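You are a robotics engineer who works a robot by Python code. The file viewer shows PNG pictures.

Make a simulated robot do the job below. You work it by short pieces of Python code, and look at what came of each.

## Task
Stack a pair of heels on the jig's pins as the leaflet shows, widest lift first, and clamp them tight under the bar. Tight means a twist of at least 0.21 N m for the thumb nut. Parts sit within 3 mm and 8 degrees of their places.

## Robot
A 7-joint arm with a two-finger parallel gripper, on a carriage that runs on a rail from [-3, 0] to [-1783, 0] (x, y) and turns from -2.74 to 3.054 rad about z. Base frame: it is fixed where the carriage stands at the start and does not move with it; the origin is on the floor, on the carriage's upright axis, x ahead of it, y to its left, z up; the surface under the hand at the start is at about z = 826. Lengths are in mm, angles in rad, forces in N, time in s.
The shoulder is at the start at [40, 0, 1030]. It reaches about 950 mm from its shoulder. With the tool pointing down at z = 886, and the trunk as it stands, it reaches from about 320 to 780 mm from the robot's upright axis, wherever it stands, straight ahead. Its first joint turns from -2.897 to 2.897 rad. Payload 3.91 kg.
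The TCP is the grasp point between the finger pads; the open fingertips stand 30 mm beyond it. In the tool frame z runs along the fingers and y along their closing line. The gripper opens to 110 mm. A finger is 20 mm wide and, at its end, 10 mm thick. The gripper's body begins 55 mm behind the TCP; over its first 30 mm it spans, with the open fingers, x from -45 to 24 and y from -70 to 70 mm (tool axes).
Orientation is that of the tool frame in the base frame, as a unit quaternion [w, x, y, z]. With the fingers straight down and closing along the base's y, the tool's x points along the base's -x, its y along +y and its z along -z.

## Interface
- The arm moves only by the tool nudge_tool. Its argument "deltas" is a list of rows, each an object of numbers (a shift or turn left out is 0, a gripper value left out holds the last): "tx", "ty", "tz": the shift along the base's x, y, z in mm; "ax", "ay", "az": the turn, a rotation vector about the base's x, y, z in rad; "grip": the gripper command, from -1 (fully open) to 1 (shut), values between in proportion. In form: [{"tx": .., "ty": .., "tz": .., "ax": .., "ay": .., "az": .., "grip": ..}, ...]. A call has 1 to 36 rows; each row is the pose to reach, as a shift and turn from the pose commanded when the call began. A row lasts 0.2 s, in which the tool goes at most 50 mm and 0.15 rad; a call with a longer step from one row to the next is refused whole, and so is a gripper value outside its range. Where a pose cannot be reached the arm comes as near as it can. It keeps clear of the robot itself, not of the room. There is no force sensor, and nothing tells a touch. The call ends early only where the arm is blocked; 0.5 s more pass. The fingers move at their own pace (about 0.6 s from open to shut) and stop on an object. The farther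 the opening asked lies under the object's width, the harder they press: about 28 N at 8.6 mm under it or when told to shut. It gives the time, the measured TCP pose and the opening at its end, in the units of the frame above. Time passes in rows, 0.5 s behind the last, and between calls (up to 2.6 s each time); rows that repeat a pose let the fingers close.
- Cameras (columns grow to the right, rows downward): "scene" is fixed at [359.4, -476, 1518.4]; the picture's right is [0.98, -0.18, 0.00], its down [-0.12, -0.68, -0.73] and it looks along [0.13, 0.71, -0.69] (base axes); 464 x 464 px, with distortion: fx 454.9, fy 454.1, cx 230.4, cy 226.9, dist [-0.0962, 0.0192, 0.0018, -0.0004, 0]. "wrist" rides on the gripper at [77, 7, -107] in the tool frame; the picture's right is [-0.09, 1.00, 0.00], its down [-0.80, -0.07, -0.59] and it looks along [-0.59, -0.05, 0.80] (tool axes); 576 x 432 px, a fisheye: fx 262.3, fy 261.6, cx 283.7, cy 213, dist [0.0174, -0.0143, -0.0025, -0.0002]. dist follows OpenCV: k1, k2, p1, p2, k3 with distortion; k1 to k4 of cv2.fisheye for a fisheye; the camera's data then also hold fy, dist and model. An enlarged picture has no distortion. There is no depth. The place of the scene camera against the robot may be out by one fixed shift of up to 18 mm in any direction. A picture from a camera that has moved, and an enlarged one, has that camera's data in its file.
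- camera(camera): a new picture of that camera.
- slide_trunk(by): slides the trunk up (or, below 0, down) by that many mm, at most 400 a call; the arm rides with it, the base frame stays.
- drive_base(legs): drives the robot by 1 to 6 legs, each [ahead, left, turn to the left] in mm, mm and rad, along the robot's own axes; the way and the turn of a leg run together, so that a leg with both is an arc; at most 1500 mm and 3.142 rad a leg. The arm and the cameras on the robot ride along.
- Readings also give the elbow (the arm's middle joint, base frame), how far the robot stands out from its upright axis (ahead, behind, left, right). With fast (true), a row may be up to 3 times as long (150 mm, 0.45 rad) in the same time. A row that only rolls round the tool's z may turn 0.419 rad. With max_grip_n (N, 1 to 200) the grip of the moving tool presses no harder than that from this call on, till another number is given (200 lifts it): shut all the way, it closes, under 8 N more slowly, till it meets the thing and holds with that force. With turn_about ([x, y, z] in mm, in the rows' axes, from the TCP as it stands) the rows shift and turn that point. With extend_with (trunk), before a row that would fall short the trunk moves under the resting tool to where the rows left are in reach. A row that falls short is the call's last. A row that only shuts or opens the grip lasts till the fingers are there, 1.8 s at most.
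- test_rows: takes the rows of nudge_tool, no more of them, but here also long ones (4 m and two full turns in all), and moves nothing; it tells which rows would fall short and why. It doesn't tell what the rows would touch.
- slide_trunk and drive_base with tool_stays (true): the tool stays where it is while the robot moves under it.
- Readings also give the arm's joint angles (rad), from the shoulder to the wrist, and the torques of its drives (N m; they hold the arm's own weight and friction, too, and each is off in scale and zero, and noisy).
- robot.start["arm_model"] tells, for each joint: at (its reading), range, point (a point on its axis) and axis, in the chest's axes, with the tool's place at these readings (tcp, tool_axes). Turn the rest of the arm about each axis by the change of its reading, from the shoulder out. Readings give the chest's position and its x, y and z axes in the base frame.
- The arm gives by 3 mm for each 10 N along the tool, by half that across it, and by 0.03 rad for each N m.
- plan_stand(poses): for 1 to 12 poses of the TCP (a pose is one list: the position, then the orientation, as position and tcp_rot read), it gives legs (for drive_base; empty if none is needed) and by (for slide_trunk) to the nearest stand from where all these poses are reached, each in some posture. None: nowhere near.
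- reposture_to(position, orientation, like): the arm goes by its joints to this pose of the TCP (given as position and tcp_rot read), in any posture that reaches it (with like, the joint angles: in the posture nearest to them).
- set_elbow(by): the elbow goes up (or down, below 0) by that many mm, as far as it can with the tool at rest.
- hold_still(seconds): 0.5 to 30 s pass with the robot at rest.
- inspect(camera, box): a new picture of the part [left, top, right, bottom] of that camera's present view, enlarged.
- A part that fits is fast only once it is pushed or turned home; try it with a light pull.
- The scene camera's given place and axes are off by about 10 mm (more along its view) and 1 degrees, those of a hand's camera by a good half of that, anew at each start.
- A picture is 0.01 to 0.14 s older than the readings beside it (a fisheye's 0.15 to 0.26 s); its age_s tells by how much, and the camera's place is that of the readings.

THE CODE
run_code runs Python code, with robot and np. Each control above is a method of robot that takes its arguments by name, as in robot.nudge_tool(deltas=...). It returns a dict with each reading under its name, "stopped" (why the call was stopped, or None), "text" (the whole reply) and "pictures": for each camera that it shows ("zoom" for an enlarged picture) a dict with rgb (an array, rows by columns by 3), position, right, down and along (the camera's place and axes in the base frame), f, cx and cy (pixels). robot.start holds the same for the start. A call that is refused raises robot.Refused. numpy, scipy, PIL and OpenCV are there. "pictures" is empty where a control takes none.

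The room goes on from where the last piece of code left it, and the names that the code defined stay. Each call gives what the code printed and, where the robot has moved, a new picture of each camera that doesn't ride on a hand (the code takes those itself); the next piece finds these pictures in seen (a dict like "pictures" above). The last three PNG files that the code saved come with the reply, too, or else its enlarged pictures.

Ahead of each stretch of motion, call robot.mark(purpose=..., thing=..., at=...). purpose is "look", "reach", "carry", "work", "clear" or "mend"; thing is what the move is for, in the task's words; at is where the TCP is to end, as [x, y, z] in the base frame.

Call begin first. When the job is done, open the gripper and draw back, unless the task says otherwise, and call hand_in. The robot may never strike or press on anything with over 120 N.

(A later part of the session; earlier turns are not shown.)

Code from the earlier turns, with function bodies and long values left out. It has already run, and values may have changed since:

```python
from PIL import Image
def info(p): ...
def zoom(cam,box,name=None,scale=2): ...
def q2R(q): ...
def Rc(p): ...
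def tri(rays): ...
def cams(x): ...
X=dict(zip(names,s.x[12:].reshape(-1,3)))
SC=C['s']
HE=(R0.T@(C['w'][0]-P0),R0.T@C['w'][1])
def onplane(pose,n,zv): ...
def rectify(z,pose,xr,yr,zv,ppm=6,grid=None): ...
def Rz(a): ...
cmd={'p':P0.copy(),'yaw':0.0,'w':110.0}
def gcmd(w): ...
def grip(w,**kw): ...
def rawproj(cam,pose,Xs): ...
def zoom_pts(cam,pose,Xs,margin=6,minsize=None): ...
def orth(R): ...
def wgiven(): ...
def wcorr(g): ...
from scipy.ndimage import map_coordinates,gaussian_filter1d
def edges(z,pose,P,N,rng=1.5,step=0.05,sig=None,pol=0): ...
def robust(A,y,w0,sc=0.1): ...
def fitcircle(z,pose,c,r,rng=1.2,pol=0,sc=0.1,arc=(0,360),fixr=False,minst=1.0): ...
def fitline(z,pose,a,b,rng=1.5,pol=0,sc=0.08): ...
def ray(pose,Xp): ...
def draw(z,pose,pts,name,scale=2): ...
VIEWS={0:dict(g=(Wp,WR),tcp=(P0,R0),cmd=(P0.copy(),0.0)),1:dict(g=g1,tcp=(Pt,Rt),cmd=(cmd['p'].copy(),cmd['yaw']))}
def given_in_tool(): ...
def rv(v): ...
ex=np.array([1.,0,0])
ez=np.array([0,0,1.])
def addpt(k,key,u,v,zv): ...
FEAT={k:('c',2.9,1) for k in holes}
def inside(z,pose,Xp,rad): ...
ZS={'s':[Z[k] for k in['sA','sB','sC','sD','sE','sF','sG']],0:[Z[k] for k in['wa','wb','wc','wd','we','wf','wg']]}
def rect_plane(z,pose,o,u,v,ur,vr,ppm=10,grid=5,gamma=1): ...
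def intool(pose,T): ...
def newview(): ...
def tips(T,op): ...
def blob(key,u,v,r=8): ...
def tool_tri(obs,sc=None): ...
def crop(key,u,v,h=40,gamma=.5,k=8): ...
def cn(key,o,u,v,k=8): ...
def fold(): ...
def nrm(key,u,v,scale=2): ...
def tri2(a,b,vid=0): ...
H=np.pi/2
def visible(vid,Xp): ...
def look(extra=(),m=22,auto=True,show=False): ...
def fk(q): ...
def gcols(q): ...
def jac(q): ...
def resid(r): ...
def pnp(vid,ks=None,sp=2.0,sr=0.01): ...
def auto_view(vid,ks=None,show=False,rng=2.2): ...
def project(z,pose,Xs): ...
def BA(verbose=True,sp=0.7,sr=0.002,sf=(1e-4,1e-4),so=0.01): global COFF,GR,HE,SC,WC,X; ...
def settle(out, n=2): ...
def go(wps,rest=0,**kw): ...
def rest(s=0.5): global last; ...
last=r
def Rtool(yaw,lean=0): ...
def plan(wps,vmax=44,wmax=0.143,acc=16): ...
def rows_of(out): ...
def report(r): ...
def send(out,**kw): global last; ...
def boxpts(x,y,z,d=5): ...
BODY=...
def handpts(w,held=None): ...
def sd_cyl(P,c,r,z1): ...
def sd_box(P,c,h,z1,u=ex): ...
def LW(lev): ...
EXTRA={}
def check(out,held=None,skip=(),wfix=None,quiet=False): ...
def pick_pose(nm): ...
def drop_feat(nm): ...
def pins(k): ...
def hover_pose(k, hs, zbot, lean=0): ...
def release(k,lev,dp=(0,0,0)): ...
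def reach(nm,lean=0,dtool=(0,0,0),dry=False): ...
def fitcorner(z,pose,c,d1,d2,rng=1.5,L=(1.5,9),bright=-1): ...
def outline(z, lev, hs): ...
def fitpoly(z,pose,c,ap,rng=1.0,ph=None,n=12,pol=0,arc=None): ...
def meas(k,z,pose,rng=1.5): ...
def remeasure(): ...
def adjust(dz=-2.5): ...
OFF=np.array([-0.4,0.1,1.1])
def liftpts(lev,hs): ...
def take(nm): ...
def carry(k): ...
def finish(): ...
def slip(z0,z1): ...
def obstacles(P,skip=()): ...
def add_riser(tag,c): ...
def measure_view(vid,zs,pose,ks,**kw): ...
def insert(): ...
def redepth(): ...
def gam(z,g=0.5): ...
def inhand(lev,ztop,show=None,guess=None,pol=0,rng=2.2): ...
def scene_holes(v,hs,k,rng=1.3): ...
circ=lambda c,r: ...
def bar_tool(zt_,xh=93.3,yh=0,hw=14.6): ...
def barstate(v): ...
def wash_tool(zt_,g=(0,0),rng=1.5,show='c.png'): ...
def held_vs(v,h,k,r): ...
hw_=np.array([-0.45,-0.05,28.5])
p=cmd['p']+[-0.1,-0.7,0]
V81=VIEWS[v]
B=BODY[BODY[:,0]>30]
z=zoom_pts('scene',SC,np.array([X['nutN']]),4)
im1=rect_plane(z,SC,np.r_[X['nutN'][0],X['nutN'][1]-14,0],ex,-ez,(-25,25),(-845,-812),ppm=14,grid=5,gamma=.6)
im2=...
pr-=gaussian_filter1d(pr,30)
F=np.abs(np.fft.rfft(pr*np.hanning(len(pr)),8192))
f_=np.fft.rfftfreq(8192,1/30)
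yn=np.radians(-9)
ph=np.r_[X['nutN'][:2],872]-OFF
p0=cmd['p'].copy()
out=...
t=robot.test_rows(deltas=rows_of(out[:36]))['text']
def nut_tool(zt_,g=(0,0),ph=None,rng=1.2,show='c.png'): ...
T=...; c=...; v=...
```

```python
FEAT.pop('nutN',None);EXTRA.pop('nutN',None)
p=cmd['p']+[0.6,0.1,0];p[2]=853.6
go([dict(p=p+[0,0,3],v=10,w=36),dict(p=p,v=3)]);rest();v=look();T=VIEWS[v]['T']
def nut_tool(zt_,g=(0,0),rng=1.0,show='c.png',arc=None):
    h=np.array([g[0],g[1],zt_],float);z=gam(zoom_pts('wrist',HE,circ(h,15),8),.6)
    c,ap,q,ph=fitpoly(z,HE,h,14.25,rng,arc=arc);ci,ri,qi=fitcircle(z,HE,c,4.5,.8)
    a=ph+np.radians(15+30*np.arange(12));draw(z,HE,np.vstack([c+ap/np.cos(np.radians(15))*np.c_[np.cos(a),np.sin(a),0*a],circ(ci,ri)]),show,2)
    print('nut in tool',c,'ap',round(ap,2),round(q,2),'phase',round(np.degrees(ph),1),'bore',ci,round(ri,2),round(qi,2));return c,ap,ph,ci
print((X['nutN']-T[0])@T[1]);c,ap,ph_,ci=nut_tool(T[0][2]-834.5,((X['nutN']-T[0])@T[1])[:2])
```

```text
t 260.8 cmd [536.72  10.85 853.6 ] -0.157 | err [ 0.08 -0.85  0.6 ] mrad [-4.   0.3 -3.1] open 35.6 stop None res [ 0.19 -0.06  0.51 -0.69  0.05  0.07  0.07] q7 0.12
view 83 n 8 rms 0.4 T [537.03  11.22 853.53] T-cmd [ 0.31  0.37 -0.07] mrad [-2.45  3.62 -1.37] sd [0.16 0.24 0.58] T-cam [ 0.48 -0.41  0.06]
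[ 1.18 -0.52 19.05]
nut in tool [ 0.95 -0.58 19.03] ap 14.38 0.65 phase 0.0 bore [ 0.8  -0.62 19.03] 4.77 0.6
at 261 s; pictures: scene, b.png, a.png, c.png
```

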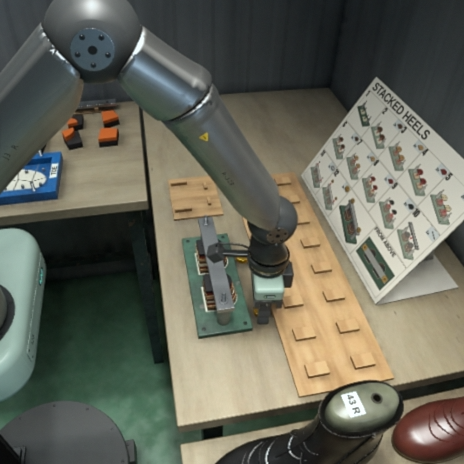

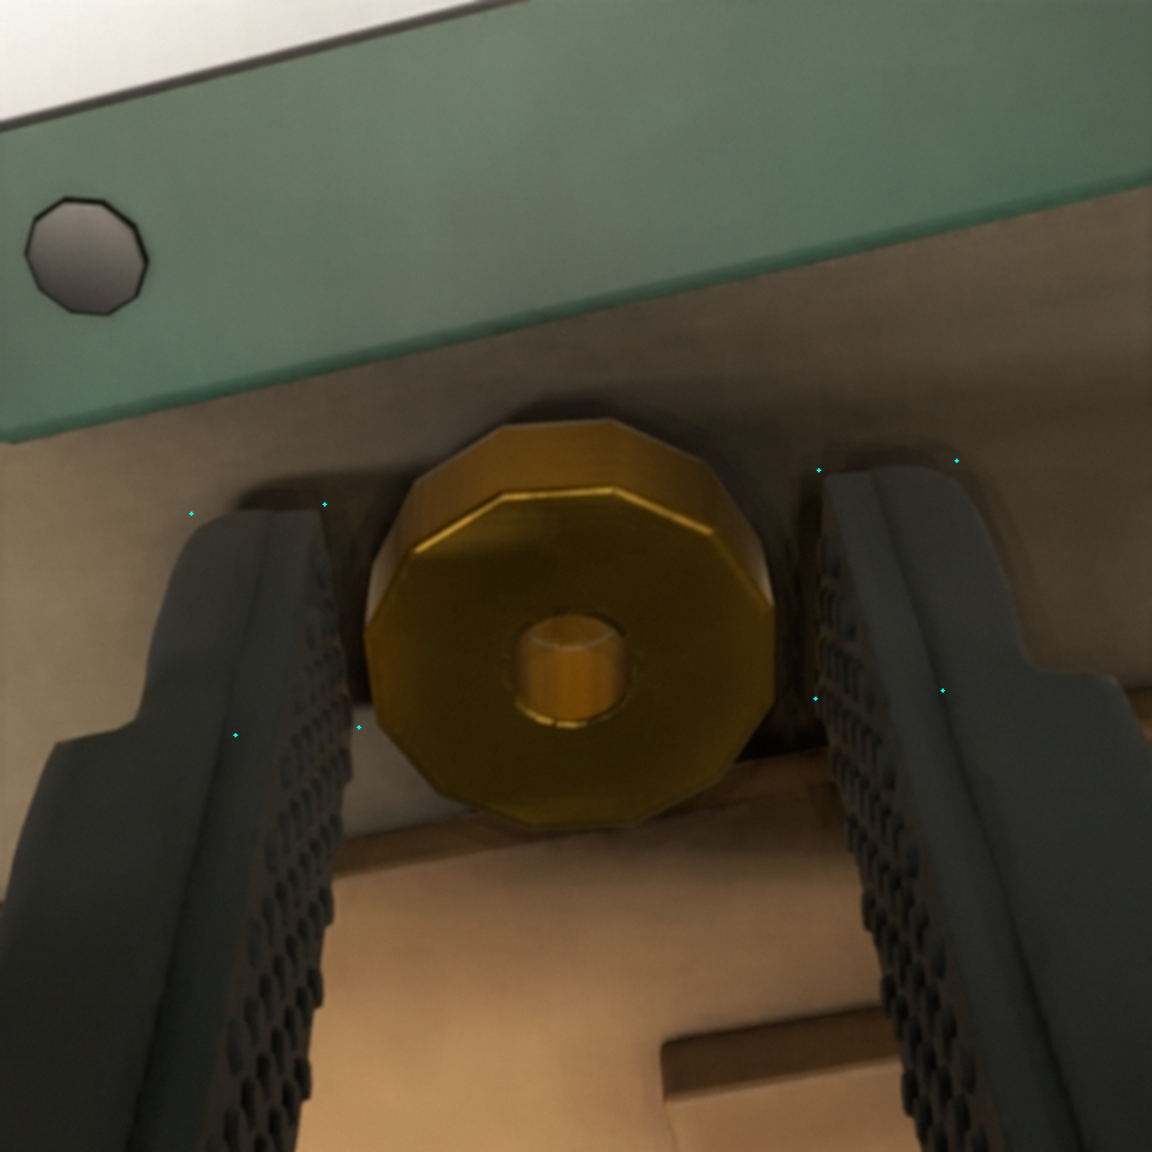

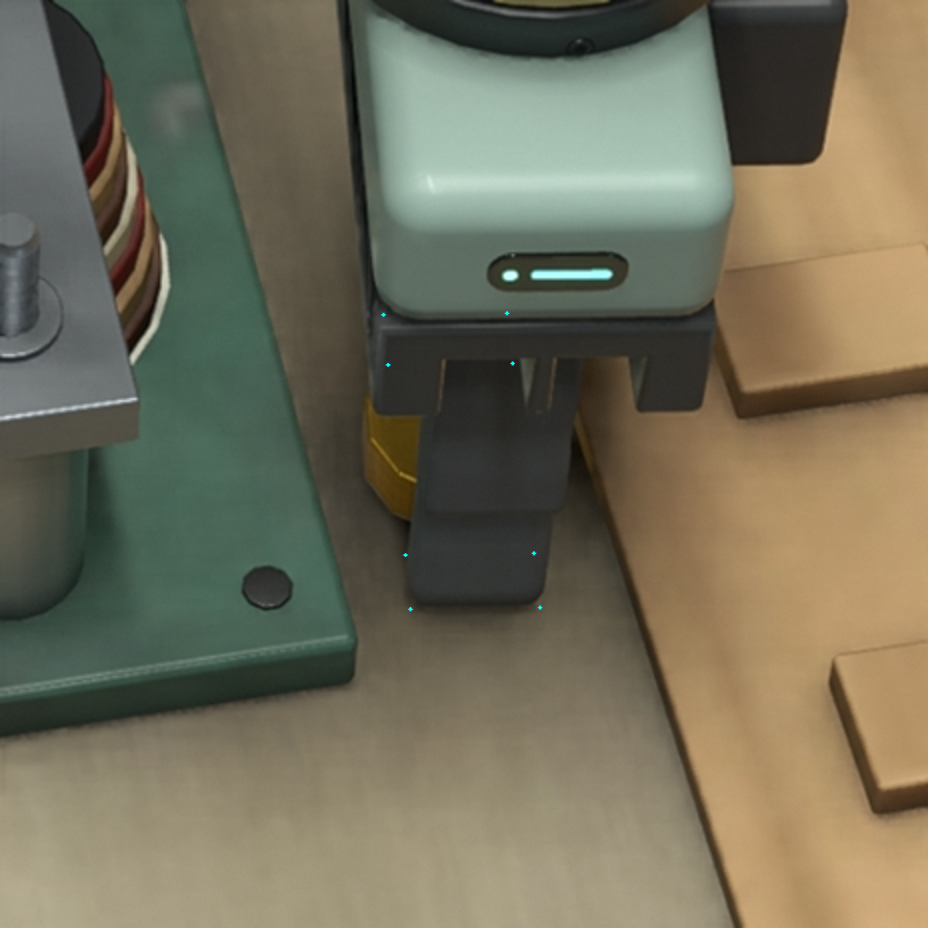

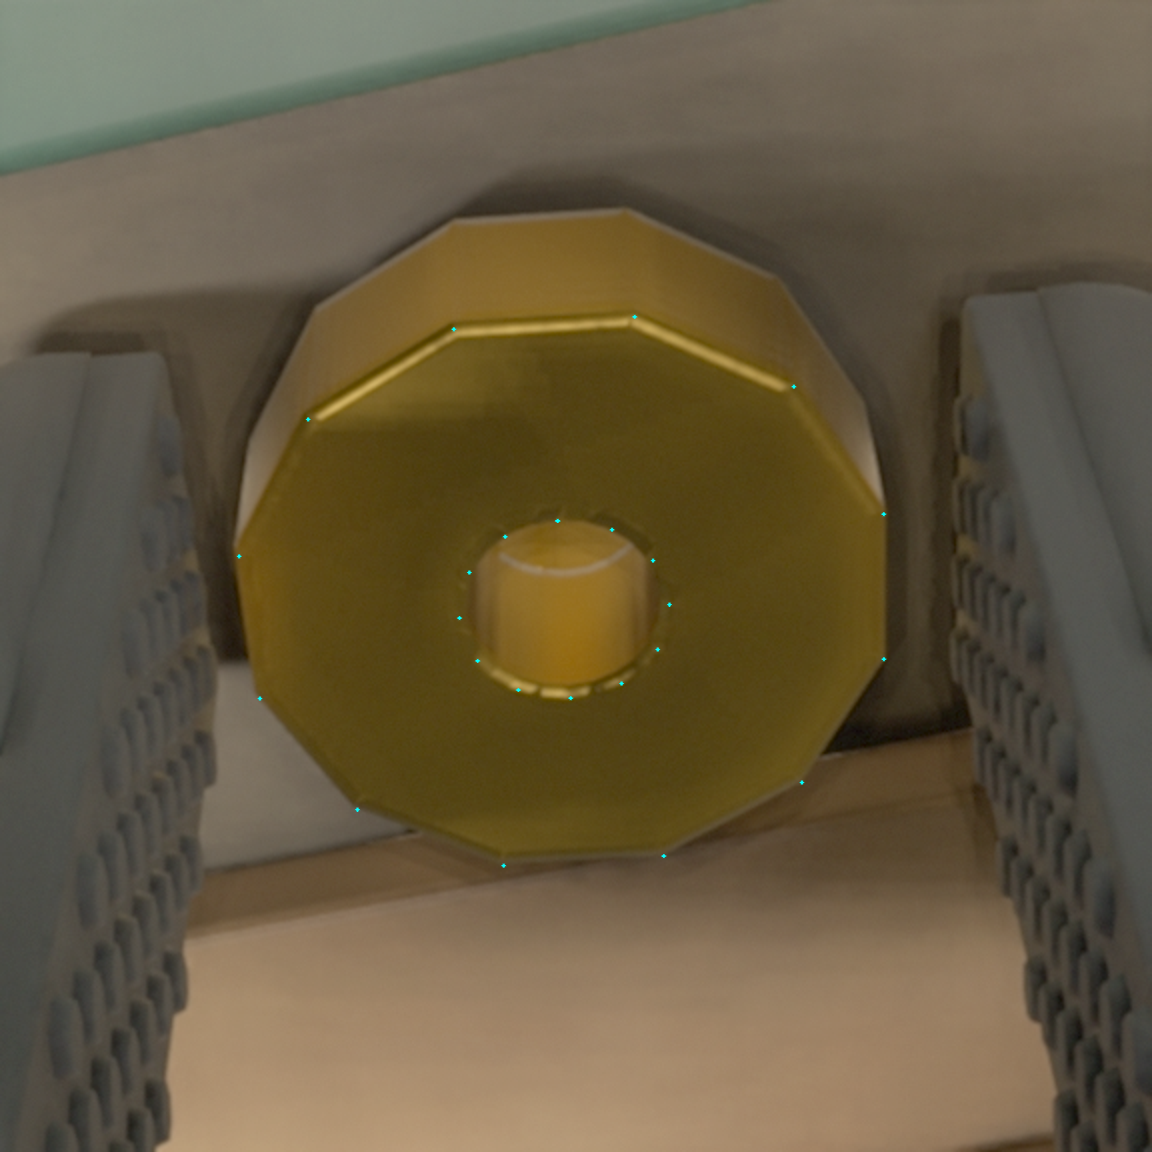

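```python
p=cmd['p']+[-1.1,-0.35,0.3];send([np.r_[p,cmd['yaw'],35],np.r_[p,cmd['yaw'],32],np.r_[p,cmd['yaw'],17]]);rest();v=look();T=VIEWS[v]['T']
print((X['nutN']-T[0])@T[1]);c,ap,ph_,ci=nut_tool(T[0][2]-834.5,((X['nutN']-T[0])@T[1])[:2]*[1,0])
```

```text
t 262.1 cmd [535.62  10.5  853.9 ] -0.157 | err [-0.22  0.9   0.9 ] mrad [-4.   0.3 -3.1] open 27.6 stop None res [ 0.48 -0.38  0.85 -0.4   0.04  0.03  0.07] q7 0.119
view 84 n 9 rms 0.43 T [535.77  10.48 854.78] T-cmd [ 0.15 -0.02  0.88] mrad [-3.77  4.58 -2.04] sd [0.15 0.2  0.5 ] T-cam [3.23 1.54 0.25]
[ 0.02  0.45 20.29]
nut in tool [-0.42 -0.   20.28] ap 14.23 0.46 phase 9.0 bore [-0.34 -0.13 20.28] 4.76 0.65
at 263 s; pictures: scene, b.png, a.png, c.png
```

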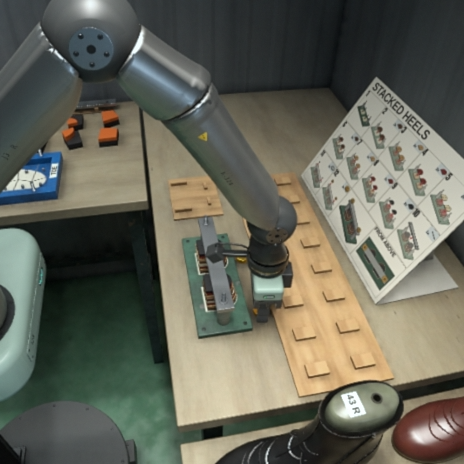

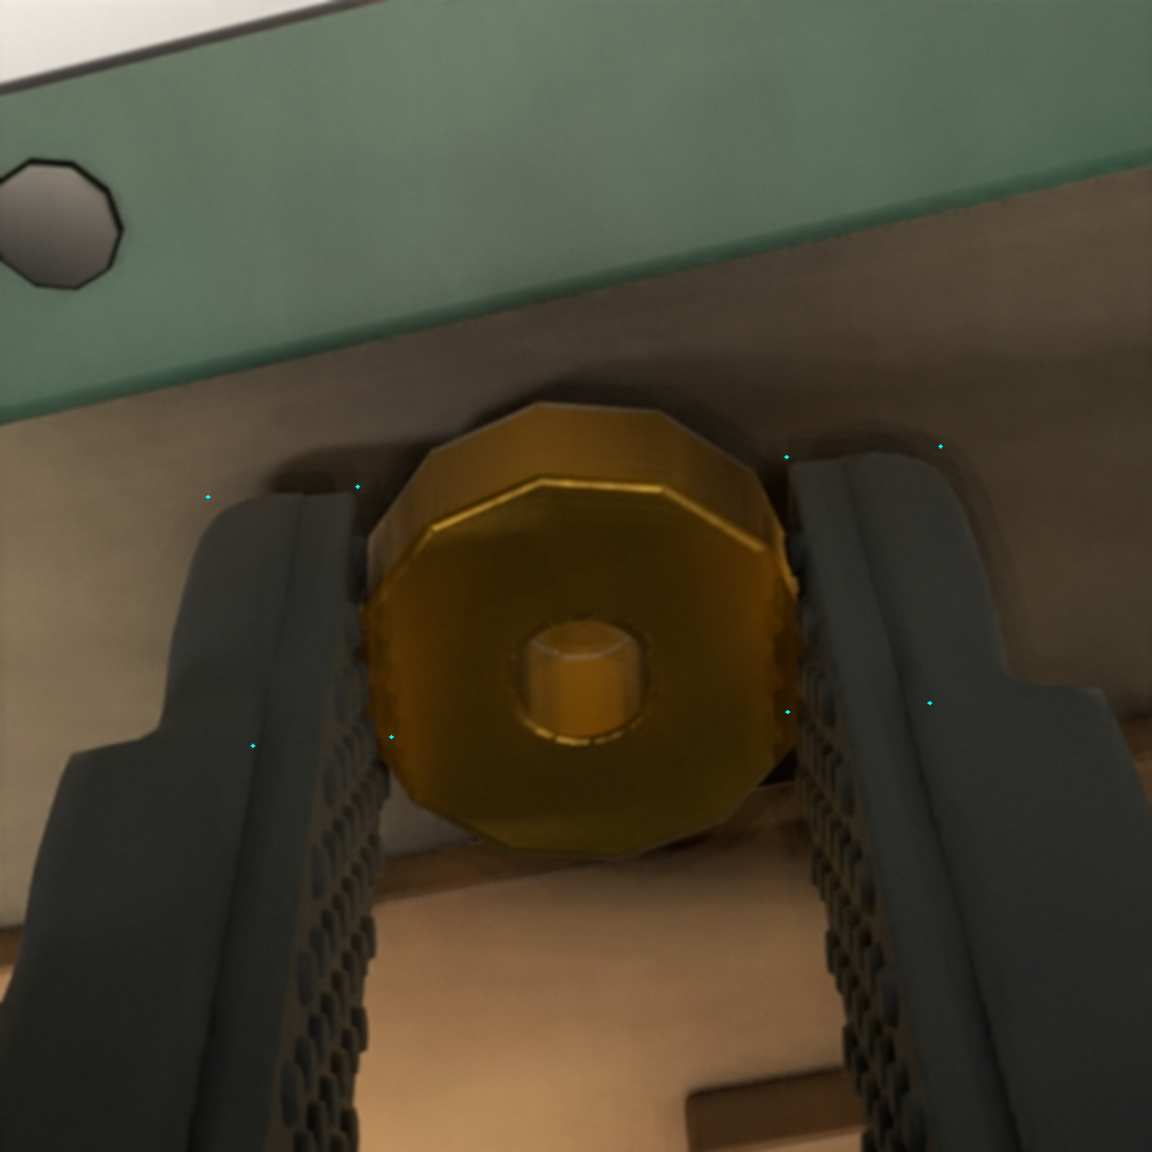

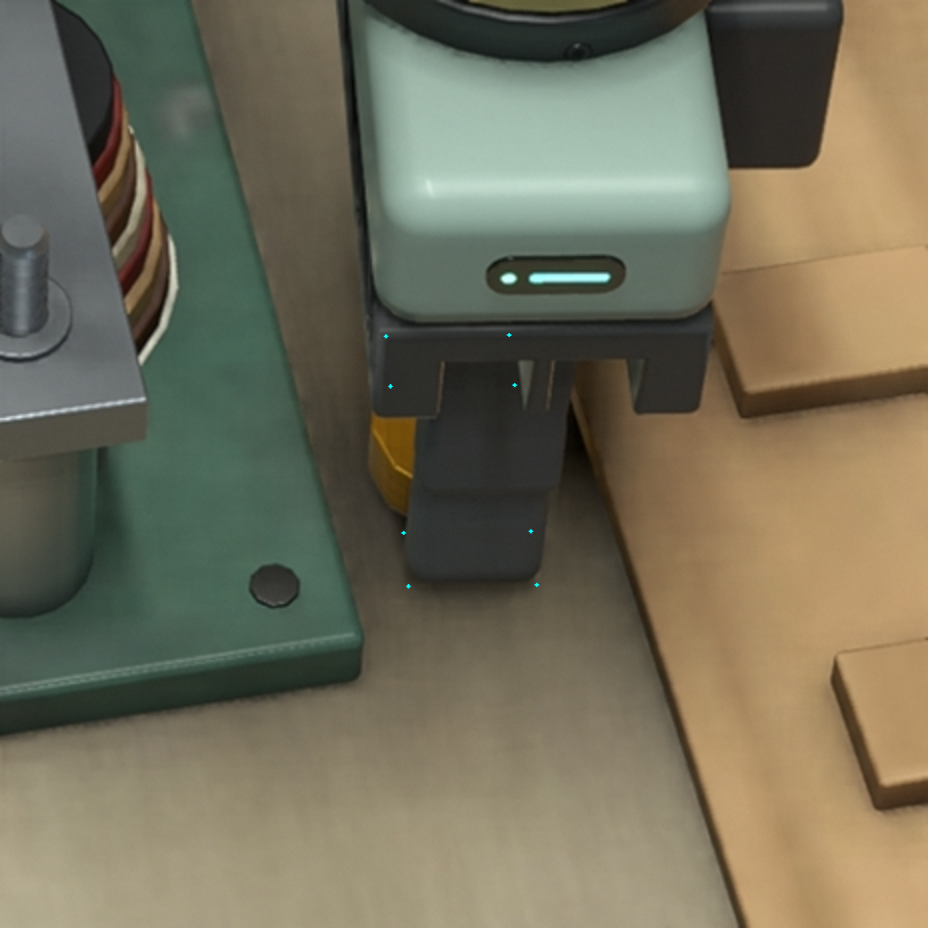

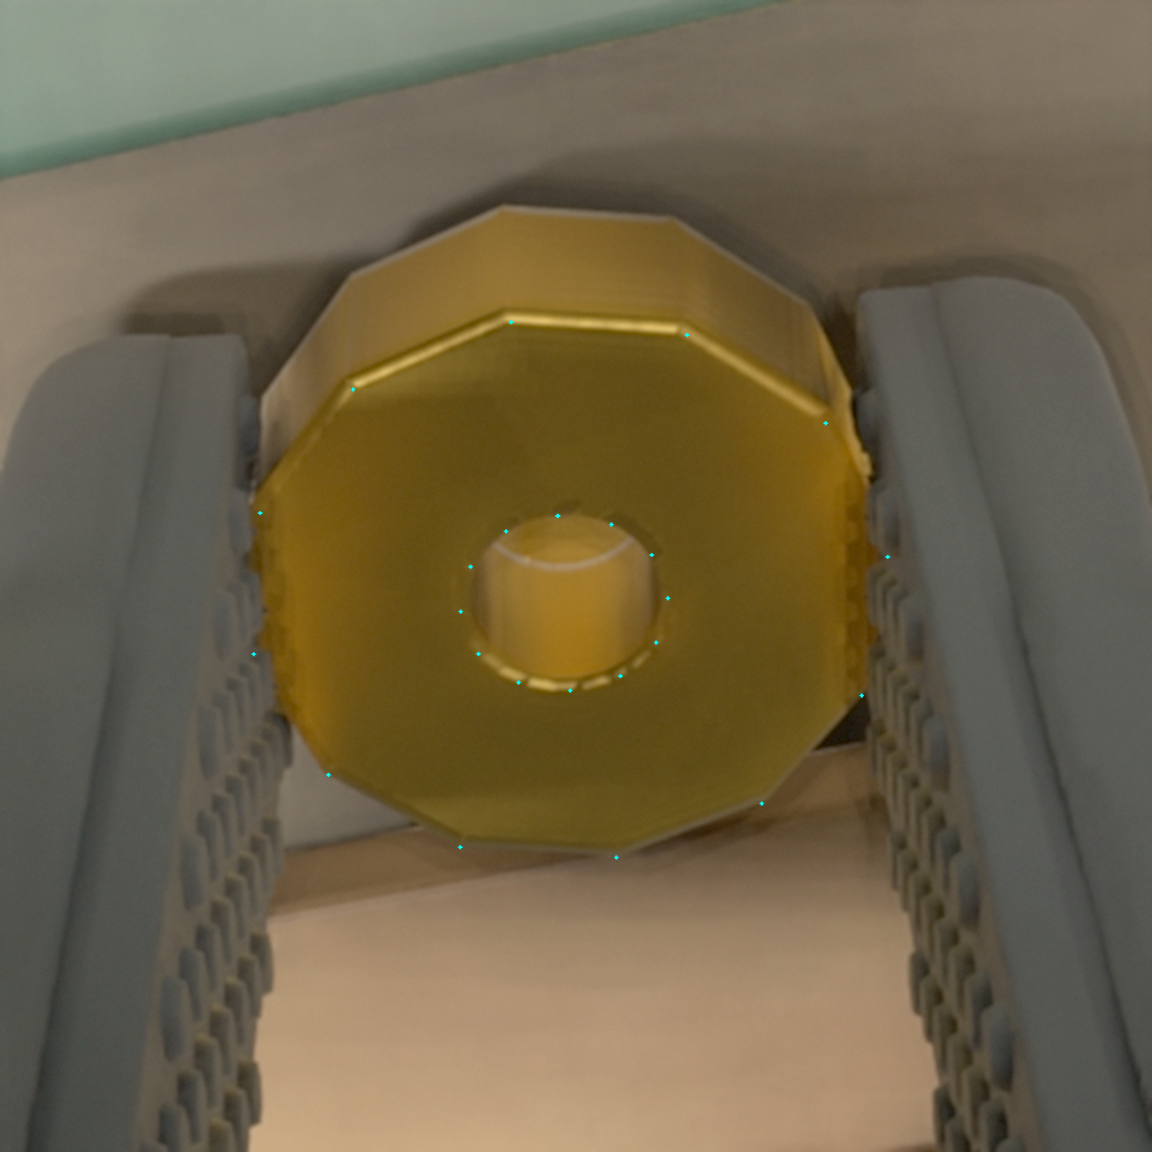

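```python
print({k:FEAT[k] for k in('sc1','padN_n','rit1mm')})
zb=891.3
for vv,L_ in((80,[([447.5,12,zb],[447.5,30,zb]),([477.3,12,zb],[477.3,30,zb])]),(81,[([447.5,12,zb],[447.5,30,zb]),([477.3,12,zb],[477.3,30,zb]),([456,-17.7,zb],[468,-17.7,zb])]),(75,[([447.8,200,zb],[447.8,216,zb]),([477.7,200,zb],[477.7,216,zb]),([450,217.5,zb],[475,217.5,zb])]),(76,[([447.8,208,zb],[447.8,216,zb]),([477.7,208,zb],[477.7,216,zb]),([450,217.5,zb],[475,217.5,zb])])):
    for a,b in L_: print(vv,fitline(gam(VIEWS[vv]['zw'],.7),VIEWS[vv]['pose'],a,b,1.3))
z=gam(VIEWS[80]['zs'])
for a,b in[([447.5,-16,zb],[447.5,-2,zb]),([477.3,-16,zb],[477.3,-2,zb]),([450,-17.7,zb],[475,-17.7,zb])]: print('scene',fitline(z,SC,a,b,1.3))
hn=np.array([-0.1,0,20.3]);nutpts=np.vstack([circ(hn+[0,0,k],15) for k in(0,5,11.3)]+[circ(hn+[0,0,14.6],8),hn+[0,0,14.6]])
y0=2.52;ph=X['studN']-Rtool(y0)@hn;ph[2]=911.1+34.9+3.0-1.0;p0=cmd['p'].copy();print(ph)
out=plan([dict(p=[p0[0],p0[1],915],r=30,yaw=cmd['yaw']+.7),dict(p=[505,6,962],r=30,yaw=1.45),dict(p=ph+[0,0,11],r=12,yaw=y0-.2),dict(p=ph,yaw=y0,v=12)])
c=check(out,nutpts,wfix=28);print(np.round(out,2));print(robot.test_rows(deltas=rows_of(out[:36]))['text'])
o2=np.vstack([out[::3],out[-1:]]+[np.r_[ph,y0-k*.4,17,0] for k in range(1,15)]+[np.r_[ph,y0-5.72,17,0]]);print(robot.test_rows(deltas=rows_of(o2))['text'])
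```

```text
{'sc1': ('c', 3.9, 0), 'padN_n': ('k', array([ 1.  , -0.04,  0.  ]), array([0., 1., 0.])), 'rit1mm': ('k', array([1., 0., 0.]), array([0., 1., 0.]), -1)}
80 (array([447.78,  12.  , 891.3 ]), array([447.8,  30. , 891.3]), np.float64(0.7))
80 (array([477.52,  12.  , 891.3 ]), array([477.55,  30.  , 891.3 ]), np.float64(0.7333333333333333))
81 (array([447.89,  12.  , 891.3 ]), array([447.92,  30.  , 891.3 ]), np.float64(0.9333333333333333))
81 (array([477.6,  12. , 891.3]), array([477.63,  30.  , 891.3 ]), np.float64(1.0))
81 (array([456.  , -17.15, 891.3 ]), array([468.  , -17.19, 891.3 ]), np.float64(0.8333333333333334))
75 (array([448.25, 200.  , 891.3 ]), array([448.27, 216.  , 891.3 ]), np.float64(0.9666666666666667))
75 (array([477.27, 200.  , 891.3 ]), array([477.74, 216.  , 891.3 ]), np.float64(0.7666666666666667))
75 (array([450.  , 217.58, 891.3 ]), array([475.  , 217.54, 891.3 ]), np.float64(1.0))
76 (array([448.29, 208.  , 891.3 ]), array([448.3, 216. , 891.3]), np.float64(1.0))
76 (array([477.83, 208.  , 891.3 ]), array([477.06, 216.  , 891.3 ]), np.float64(0.7666666666666667))
76 (array([450.  , 217.68, 891.3 ]), array([475.  , 217.63, 891.3 ]), np.float64(0.8))
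scene (array([446.43, -16.  , 891.3 ]), array([446.44,  -2.  , 891.3 ]), np.float64(1.0))
scene (array([477.75, -16.  , 891.3 ]), array([477.63,  -2.  , 891.3 ]), np.float64(0.6333333333333333))
scene (array([450.  , -18.25, 891.3 ]), array([475.  , -18.35, 891.3 ]), np.float64(1.0))
[462.17  -0.04 948.  ]
rows 25 clear [('studN', (2.6, 24)), ('bar', (21.7, 24)), ('stackN', (26.9, 7)), ('postN', (31.8, 24))]
[[535.62  10.5  857.14  -0.12  17.     0.  ]
 [535.62  10.5  864.66  -0.03  17.     0.  ]
 [535.62  10.5  876.07   0.1   17.     0.  ]
 [535.62  10.5  888.19   0.24  17.     0.  ]
 [535.62  10.5  900.3    0.37  17.     0.  ]
 [535.22  10.44 912.     0.51  17.     0.  ]
 [531.93   9.96 920.66   0.65  17.     0.  ]
 [527.24   9.27 927.86   0.79  17.     0.  ]
 [522.56   8.58 935.05   0.93  17.     0.  ]
 [517.87   7.89 942.24   1.07  17.     0.  ]
 [513.18   7.2  949.44   1.21  17.     0.  ]
 [508.5    6.51 956.63   1.35  17.     0.  ]
 [503.11   5.74 961.33   1.49  17.     0.  ]
 [496.43   4.79 961.4    1.62  17.     0.  ]
 [489.6    3.83 960.92   1.76  17.     0.  ]
 [482.76   2.86 960.44   1.9   17.     0.  ]
 [475.93   1.9  959.96   2.04  17.     0.  ]
 [469.38   0.97 959.5    2.17  17.     0.  ]
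 [464.36   0.26 959.15   2.28  17.     0.  ]
 [462.25  -0.03 957.65   2.34  17.     0.  ]
 [462.17  -0.04 955.53   2.38  17.     0.  ]
 [462.17  -0.04 953.45   2.42  17.     0.  ]
 [462.17  -0.04 951.37   2.46  17.     0.  ]
 [462.17  -0.04 949.28   2.5   17.     0.  ]
 [462.17  -0.04 948.     2.52  17.     0.  ]]
every row is in reach
every row is in reach
at 263 s; pictures: scene
```

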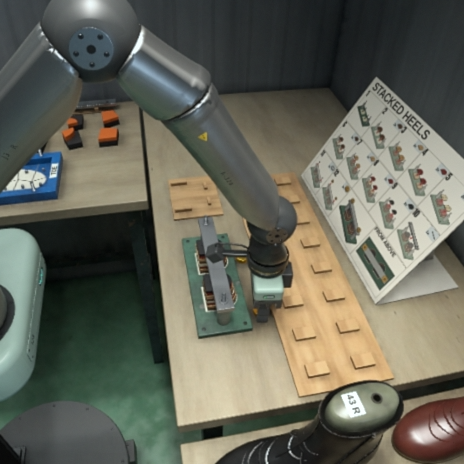

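```python
out=plan([dict(p=[p0[0],p0[1],915],r=30,yaw=cmd['yaw']+.7),dict(p=[505,6,962],r=30,yaw=1.45),dict(p=ph+[0,0,12],r=14,yaw=y0-.15),dict(p=ph,yaw=y0,v=30)])
c=check(out,nutpts,wfix=28);print(np.round(out[-5:],2));assert c>2
robot.mark(purpose='carry',thing='thumb nut, onto the near stud',at=[ph[0],ph[1],944]);send(out);rest()
BC=np.array([[447.75,-17.6,zb],[477.6,-17.6,zb],[448.25,217.6,zb],[477.8,217.6,zb]])
v=look([BC,X['studN'],circ(np.r_[X['studN'][:2],892.9],7.9)],show=True);T=VIEWS[v]['T'];print('nut-stud',T[0]+T[1]@hn-X['studN'],T[0]+T[1]@(hn+[0,0,14.6])-X['studN'])
c,ap,ph_,ci=nut_tool(20.3,hn[:2])
```

```text
rows 22 clear [('studN', (2.6, 21)), ('bar', (21.7, 21)), ('stackN', (27.0, 7)), ('postN', (31.8, 21))]
[[469.47   0.99 960.34   2.21  17.     0.  ]
 [463.54   0.15 959.93   2.34  17.     0.  ]
 [462.17  -0.04 954.66   2.44  17.     0.  ]
 [462.17  -0.04 949.92   2.5   17.     0.  ]
 [462.17  -0.04 948.     2.52  17.     0.  ]]
t 267.5 cmd [462.17  -0.04 948.  ] 2.52 | err [ 1.03 -0.86  0.2 ] mrad [ 1.9 -0.6 -4.8] open 27.6 stop None res [ 0.04 -0.53  0.52 -0.82  0.04  0.11  0.17] q7 -2.136
85 sc1 -0.03,-0.01 r3.73 q0.8 | sc2 0.05,0.08 r3.72 q0.9 | sc3(X) 6.36,-0.02 r10.54 q0.1 | sc4 -0.09,-0.05 r4.01 q0.8 | padN_n(X) -0.81,-0.28 r0.00 q0.1 | padN_f(X) 0.01,-12.45 r0.00 q0.0 | padF_n(X) -0.31,0.01 r0.00 q0.0 | padF_f(X) 0.00,0.00 r0.00 q0.0 | nutF(X) 0.35,0.26 r14.47 q0.9 | studN(X) -0.08,0.71 r3.31 q0.3 | rit1mm 0.19,-0.11 r0.00 q1.0 | rit1mp 0.22,-0.04 r0.00 q1.0 | rit1pm 0.01,0.09 r0.00 q1.0 | rit1pp -0.17,-0.14 r0.00 q1.0 | ric1mm -0.41,-0.14 r0.00 q1.0 | ric1pm 0.14,-0.26 r0.00 q1.0 | ric1pp -0.02,0.01 r0.00 q1.0 | rib1mm 0.16,-0.11 r0.00 q1.0 | rib1mp(X) 0.79,-0.00 r0.00 q0.4 | rib1pm 0.34,-0.02 r0.00 q1.0 | rib1pp 0.20,0.44 r0.00 q1.0 | rib2mm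 0.16,-0.01 r0.00 q0.8 | rib2mp 0.26,-0.16 r0.00 q0.9
view 85 n 15 rms 0.46 T [462.57  -0.12 947.93] T-cmd [ 0.41 -0.08 -0.07] mrad [ 2.63 -2.14  4.08] sd [0.29 0.18 0.32] T-cam [-0.33 -0.39 -0.38]
nut-stud [ 0.45 -0.02 16.53] [0.48 0.01 1.93]
nut in tool [-0.12  0.25 20.3 ] ap 14.18 0.6 phase 7.0 bore [ 0.2  -0.07 20.3 ] 4.96 0.75
at 268 s; pictures: scene, b.png, a.png, c.png
```

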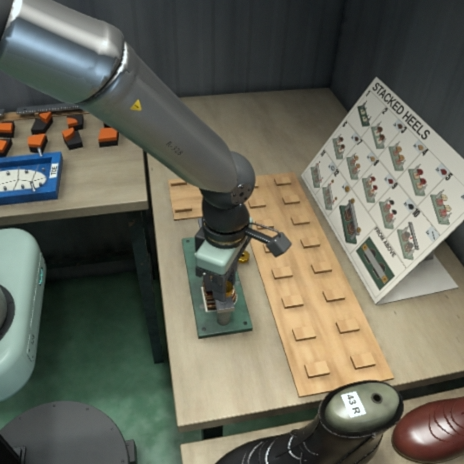

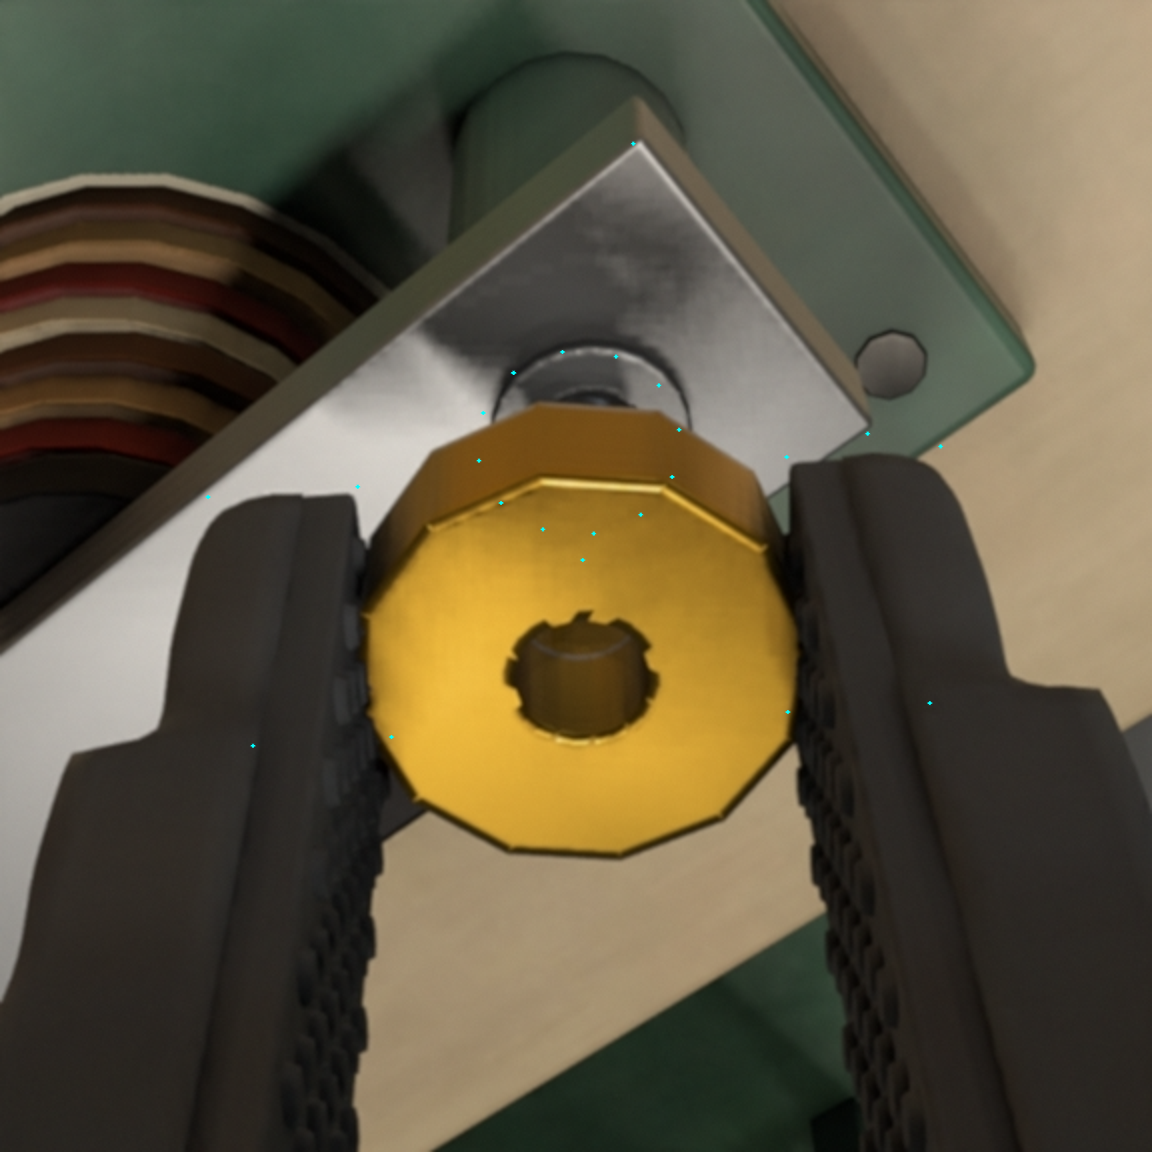

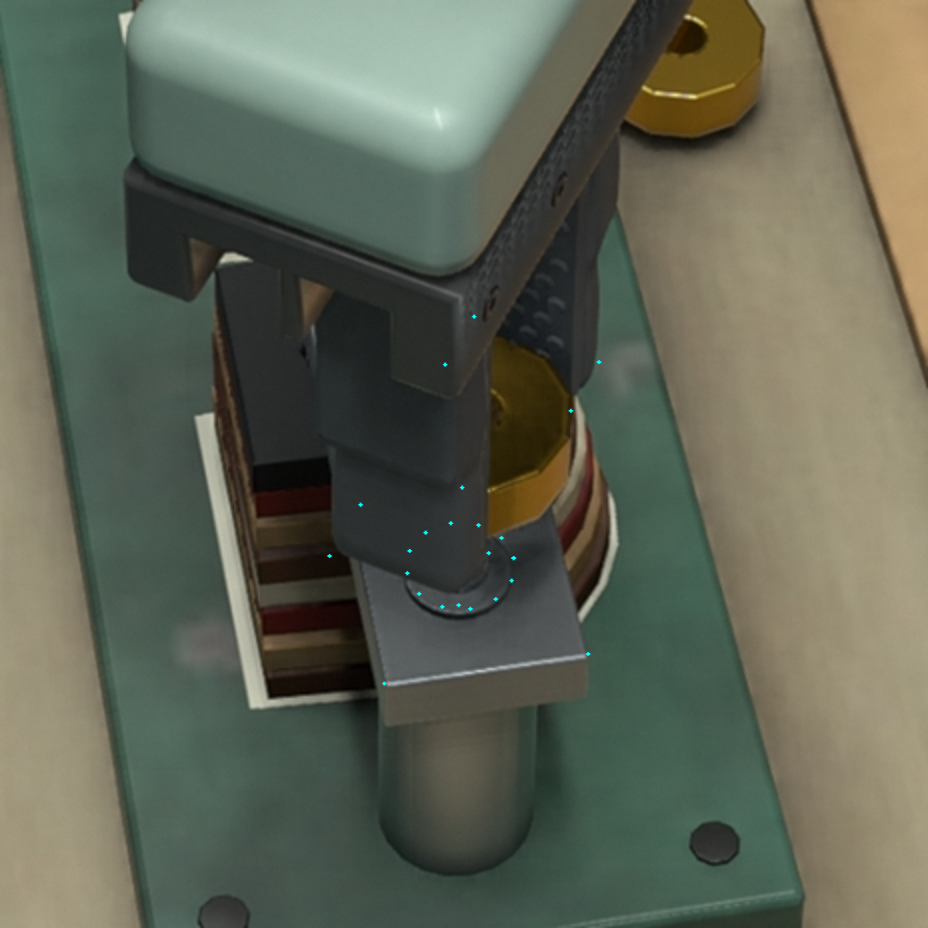

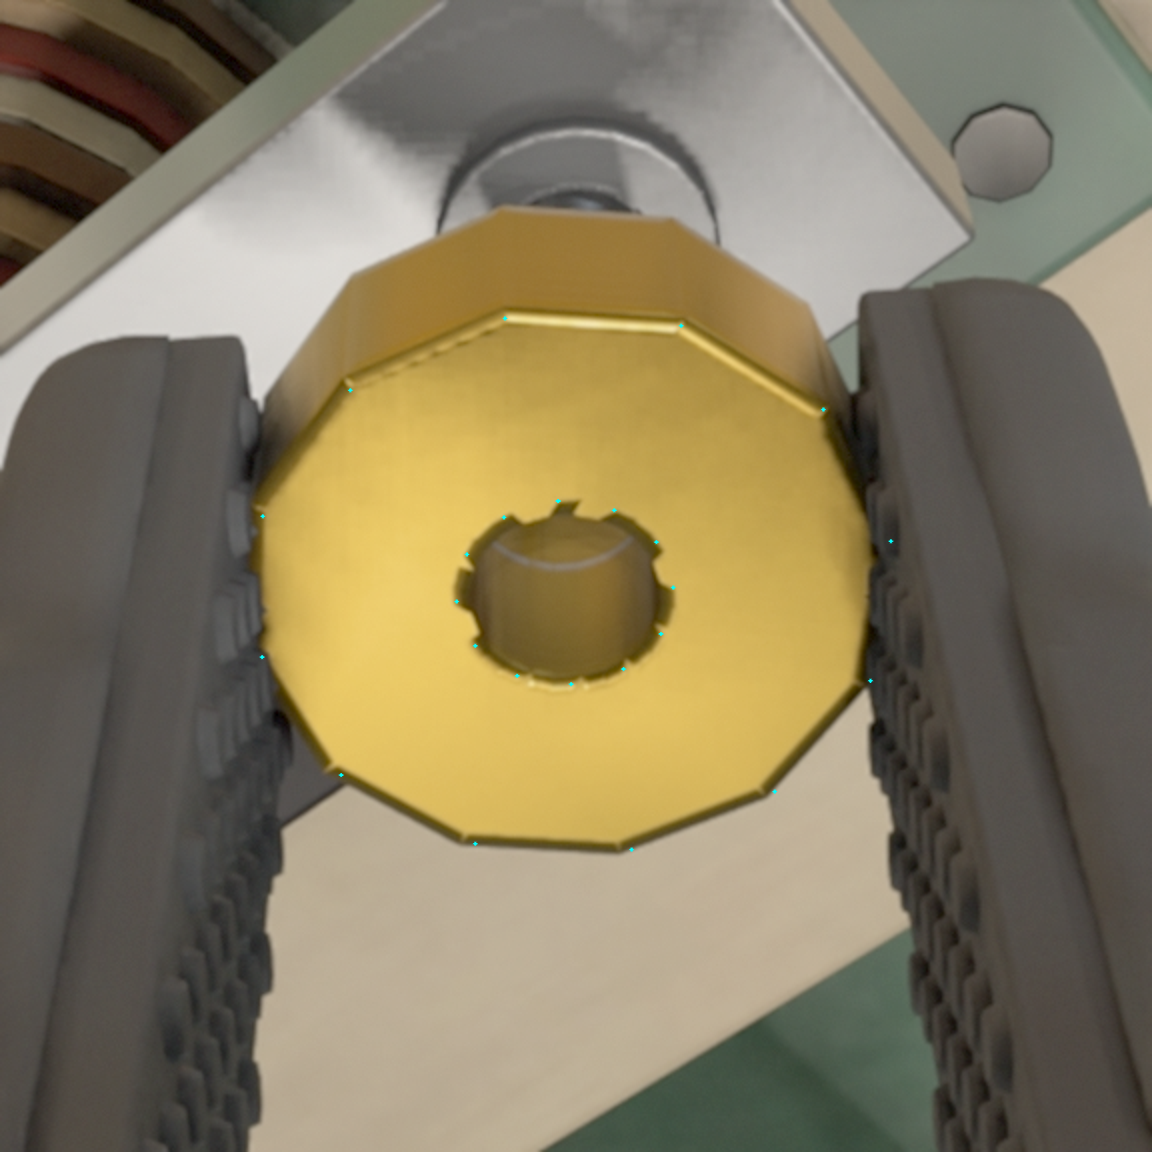

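```python
print(last['joint angles'],last['elbow'] if 'elbow' in last else last.keys())
p=cmd['p']+[-0.35,-0.35,0];go([dict(p=p-[0,0,1],v=1.5,r=.4),dict(p=[p[0],p[1],942.5],v=1.6)]);rs=resid(last);rest();print((rs+resid(last))/2)
def nutstate(k,show=True):
    v=look([BC,X[k]]);T=VIEWS[v]['T'];print('nut top-stud',T[0]+T[1]@hn-X[k],'collar',T[0]+T[1]@(hn+[0,0,14.6])-X[k]);return v
v=nutstate('studN');c,ap,ph_,ci=nut_tool(20.3,hn[:2])
```

```text
[0.506, 0.469, 0.597, 2.122, -0.422, 0.665, -2.145] [224.4, -78.3, 1415.1]
t 269.0 cmd [461.82  -0.39 942.5 ] 2.52 | err [-0.32 -1.31  1.7 ] mrad [0. 0. 4.] open 27.6 stop None res [-0.01  0.08  0.53 -0.6  -0.07  0.12  0.11] q7 -2.138
[ 0.23  0.15  0.6  -0.58 -0.02  0.08  0.1 ]
view 86 n 13 rms 0.41 T [460.96  -0.68 943.6 ] T-cmd [-0.86 -0.28  1.1 ] mrad [ 2.21 -3.32  4.75] sd [0.42 0.27 0.33] T-cam [-1.03  0.64 -1.31]
nut top-stud [-1.14 -0.59 12.21] collar [-1.1  -0.56 -2.39]
nut in tool [-0.09  0.27 20.3 ] ap 14.19 0.6 phase 7.0 bore [ 0.2  -0.07 20.3 ] 4.96 0.73
at 270 s; pictures: scene, b.png, a.png, c.png
```

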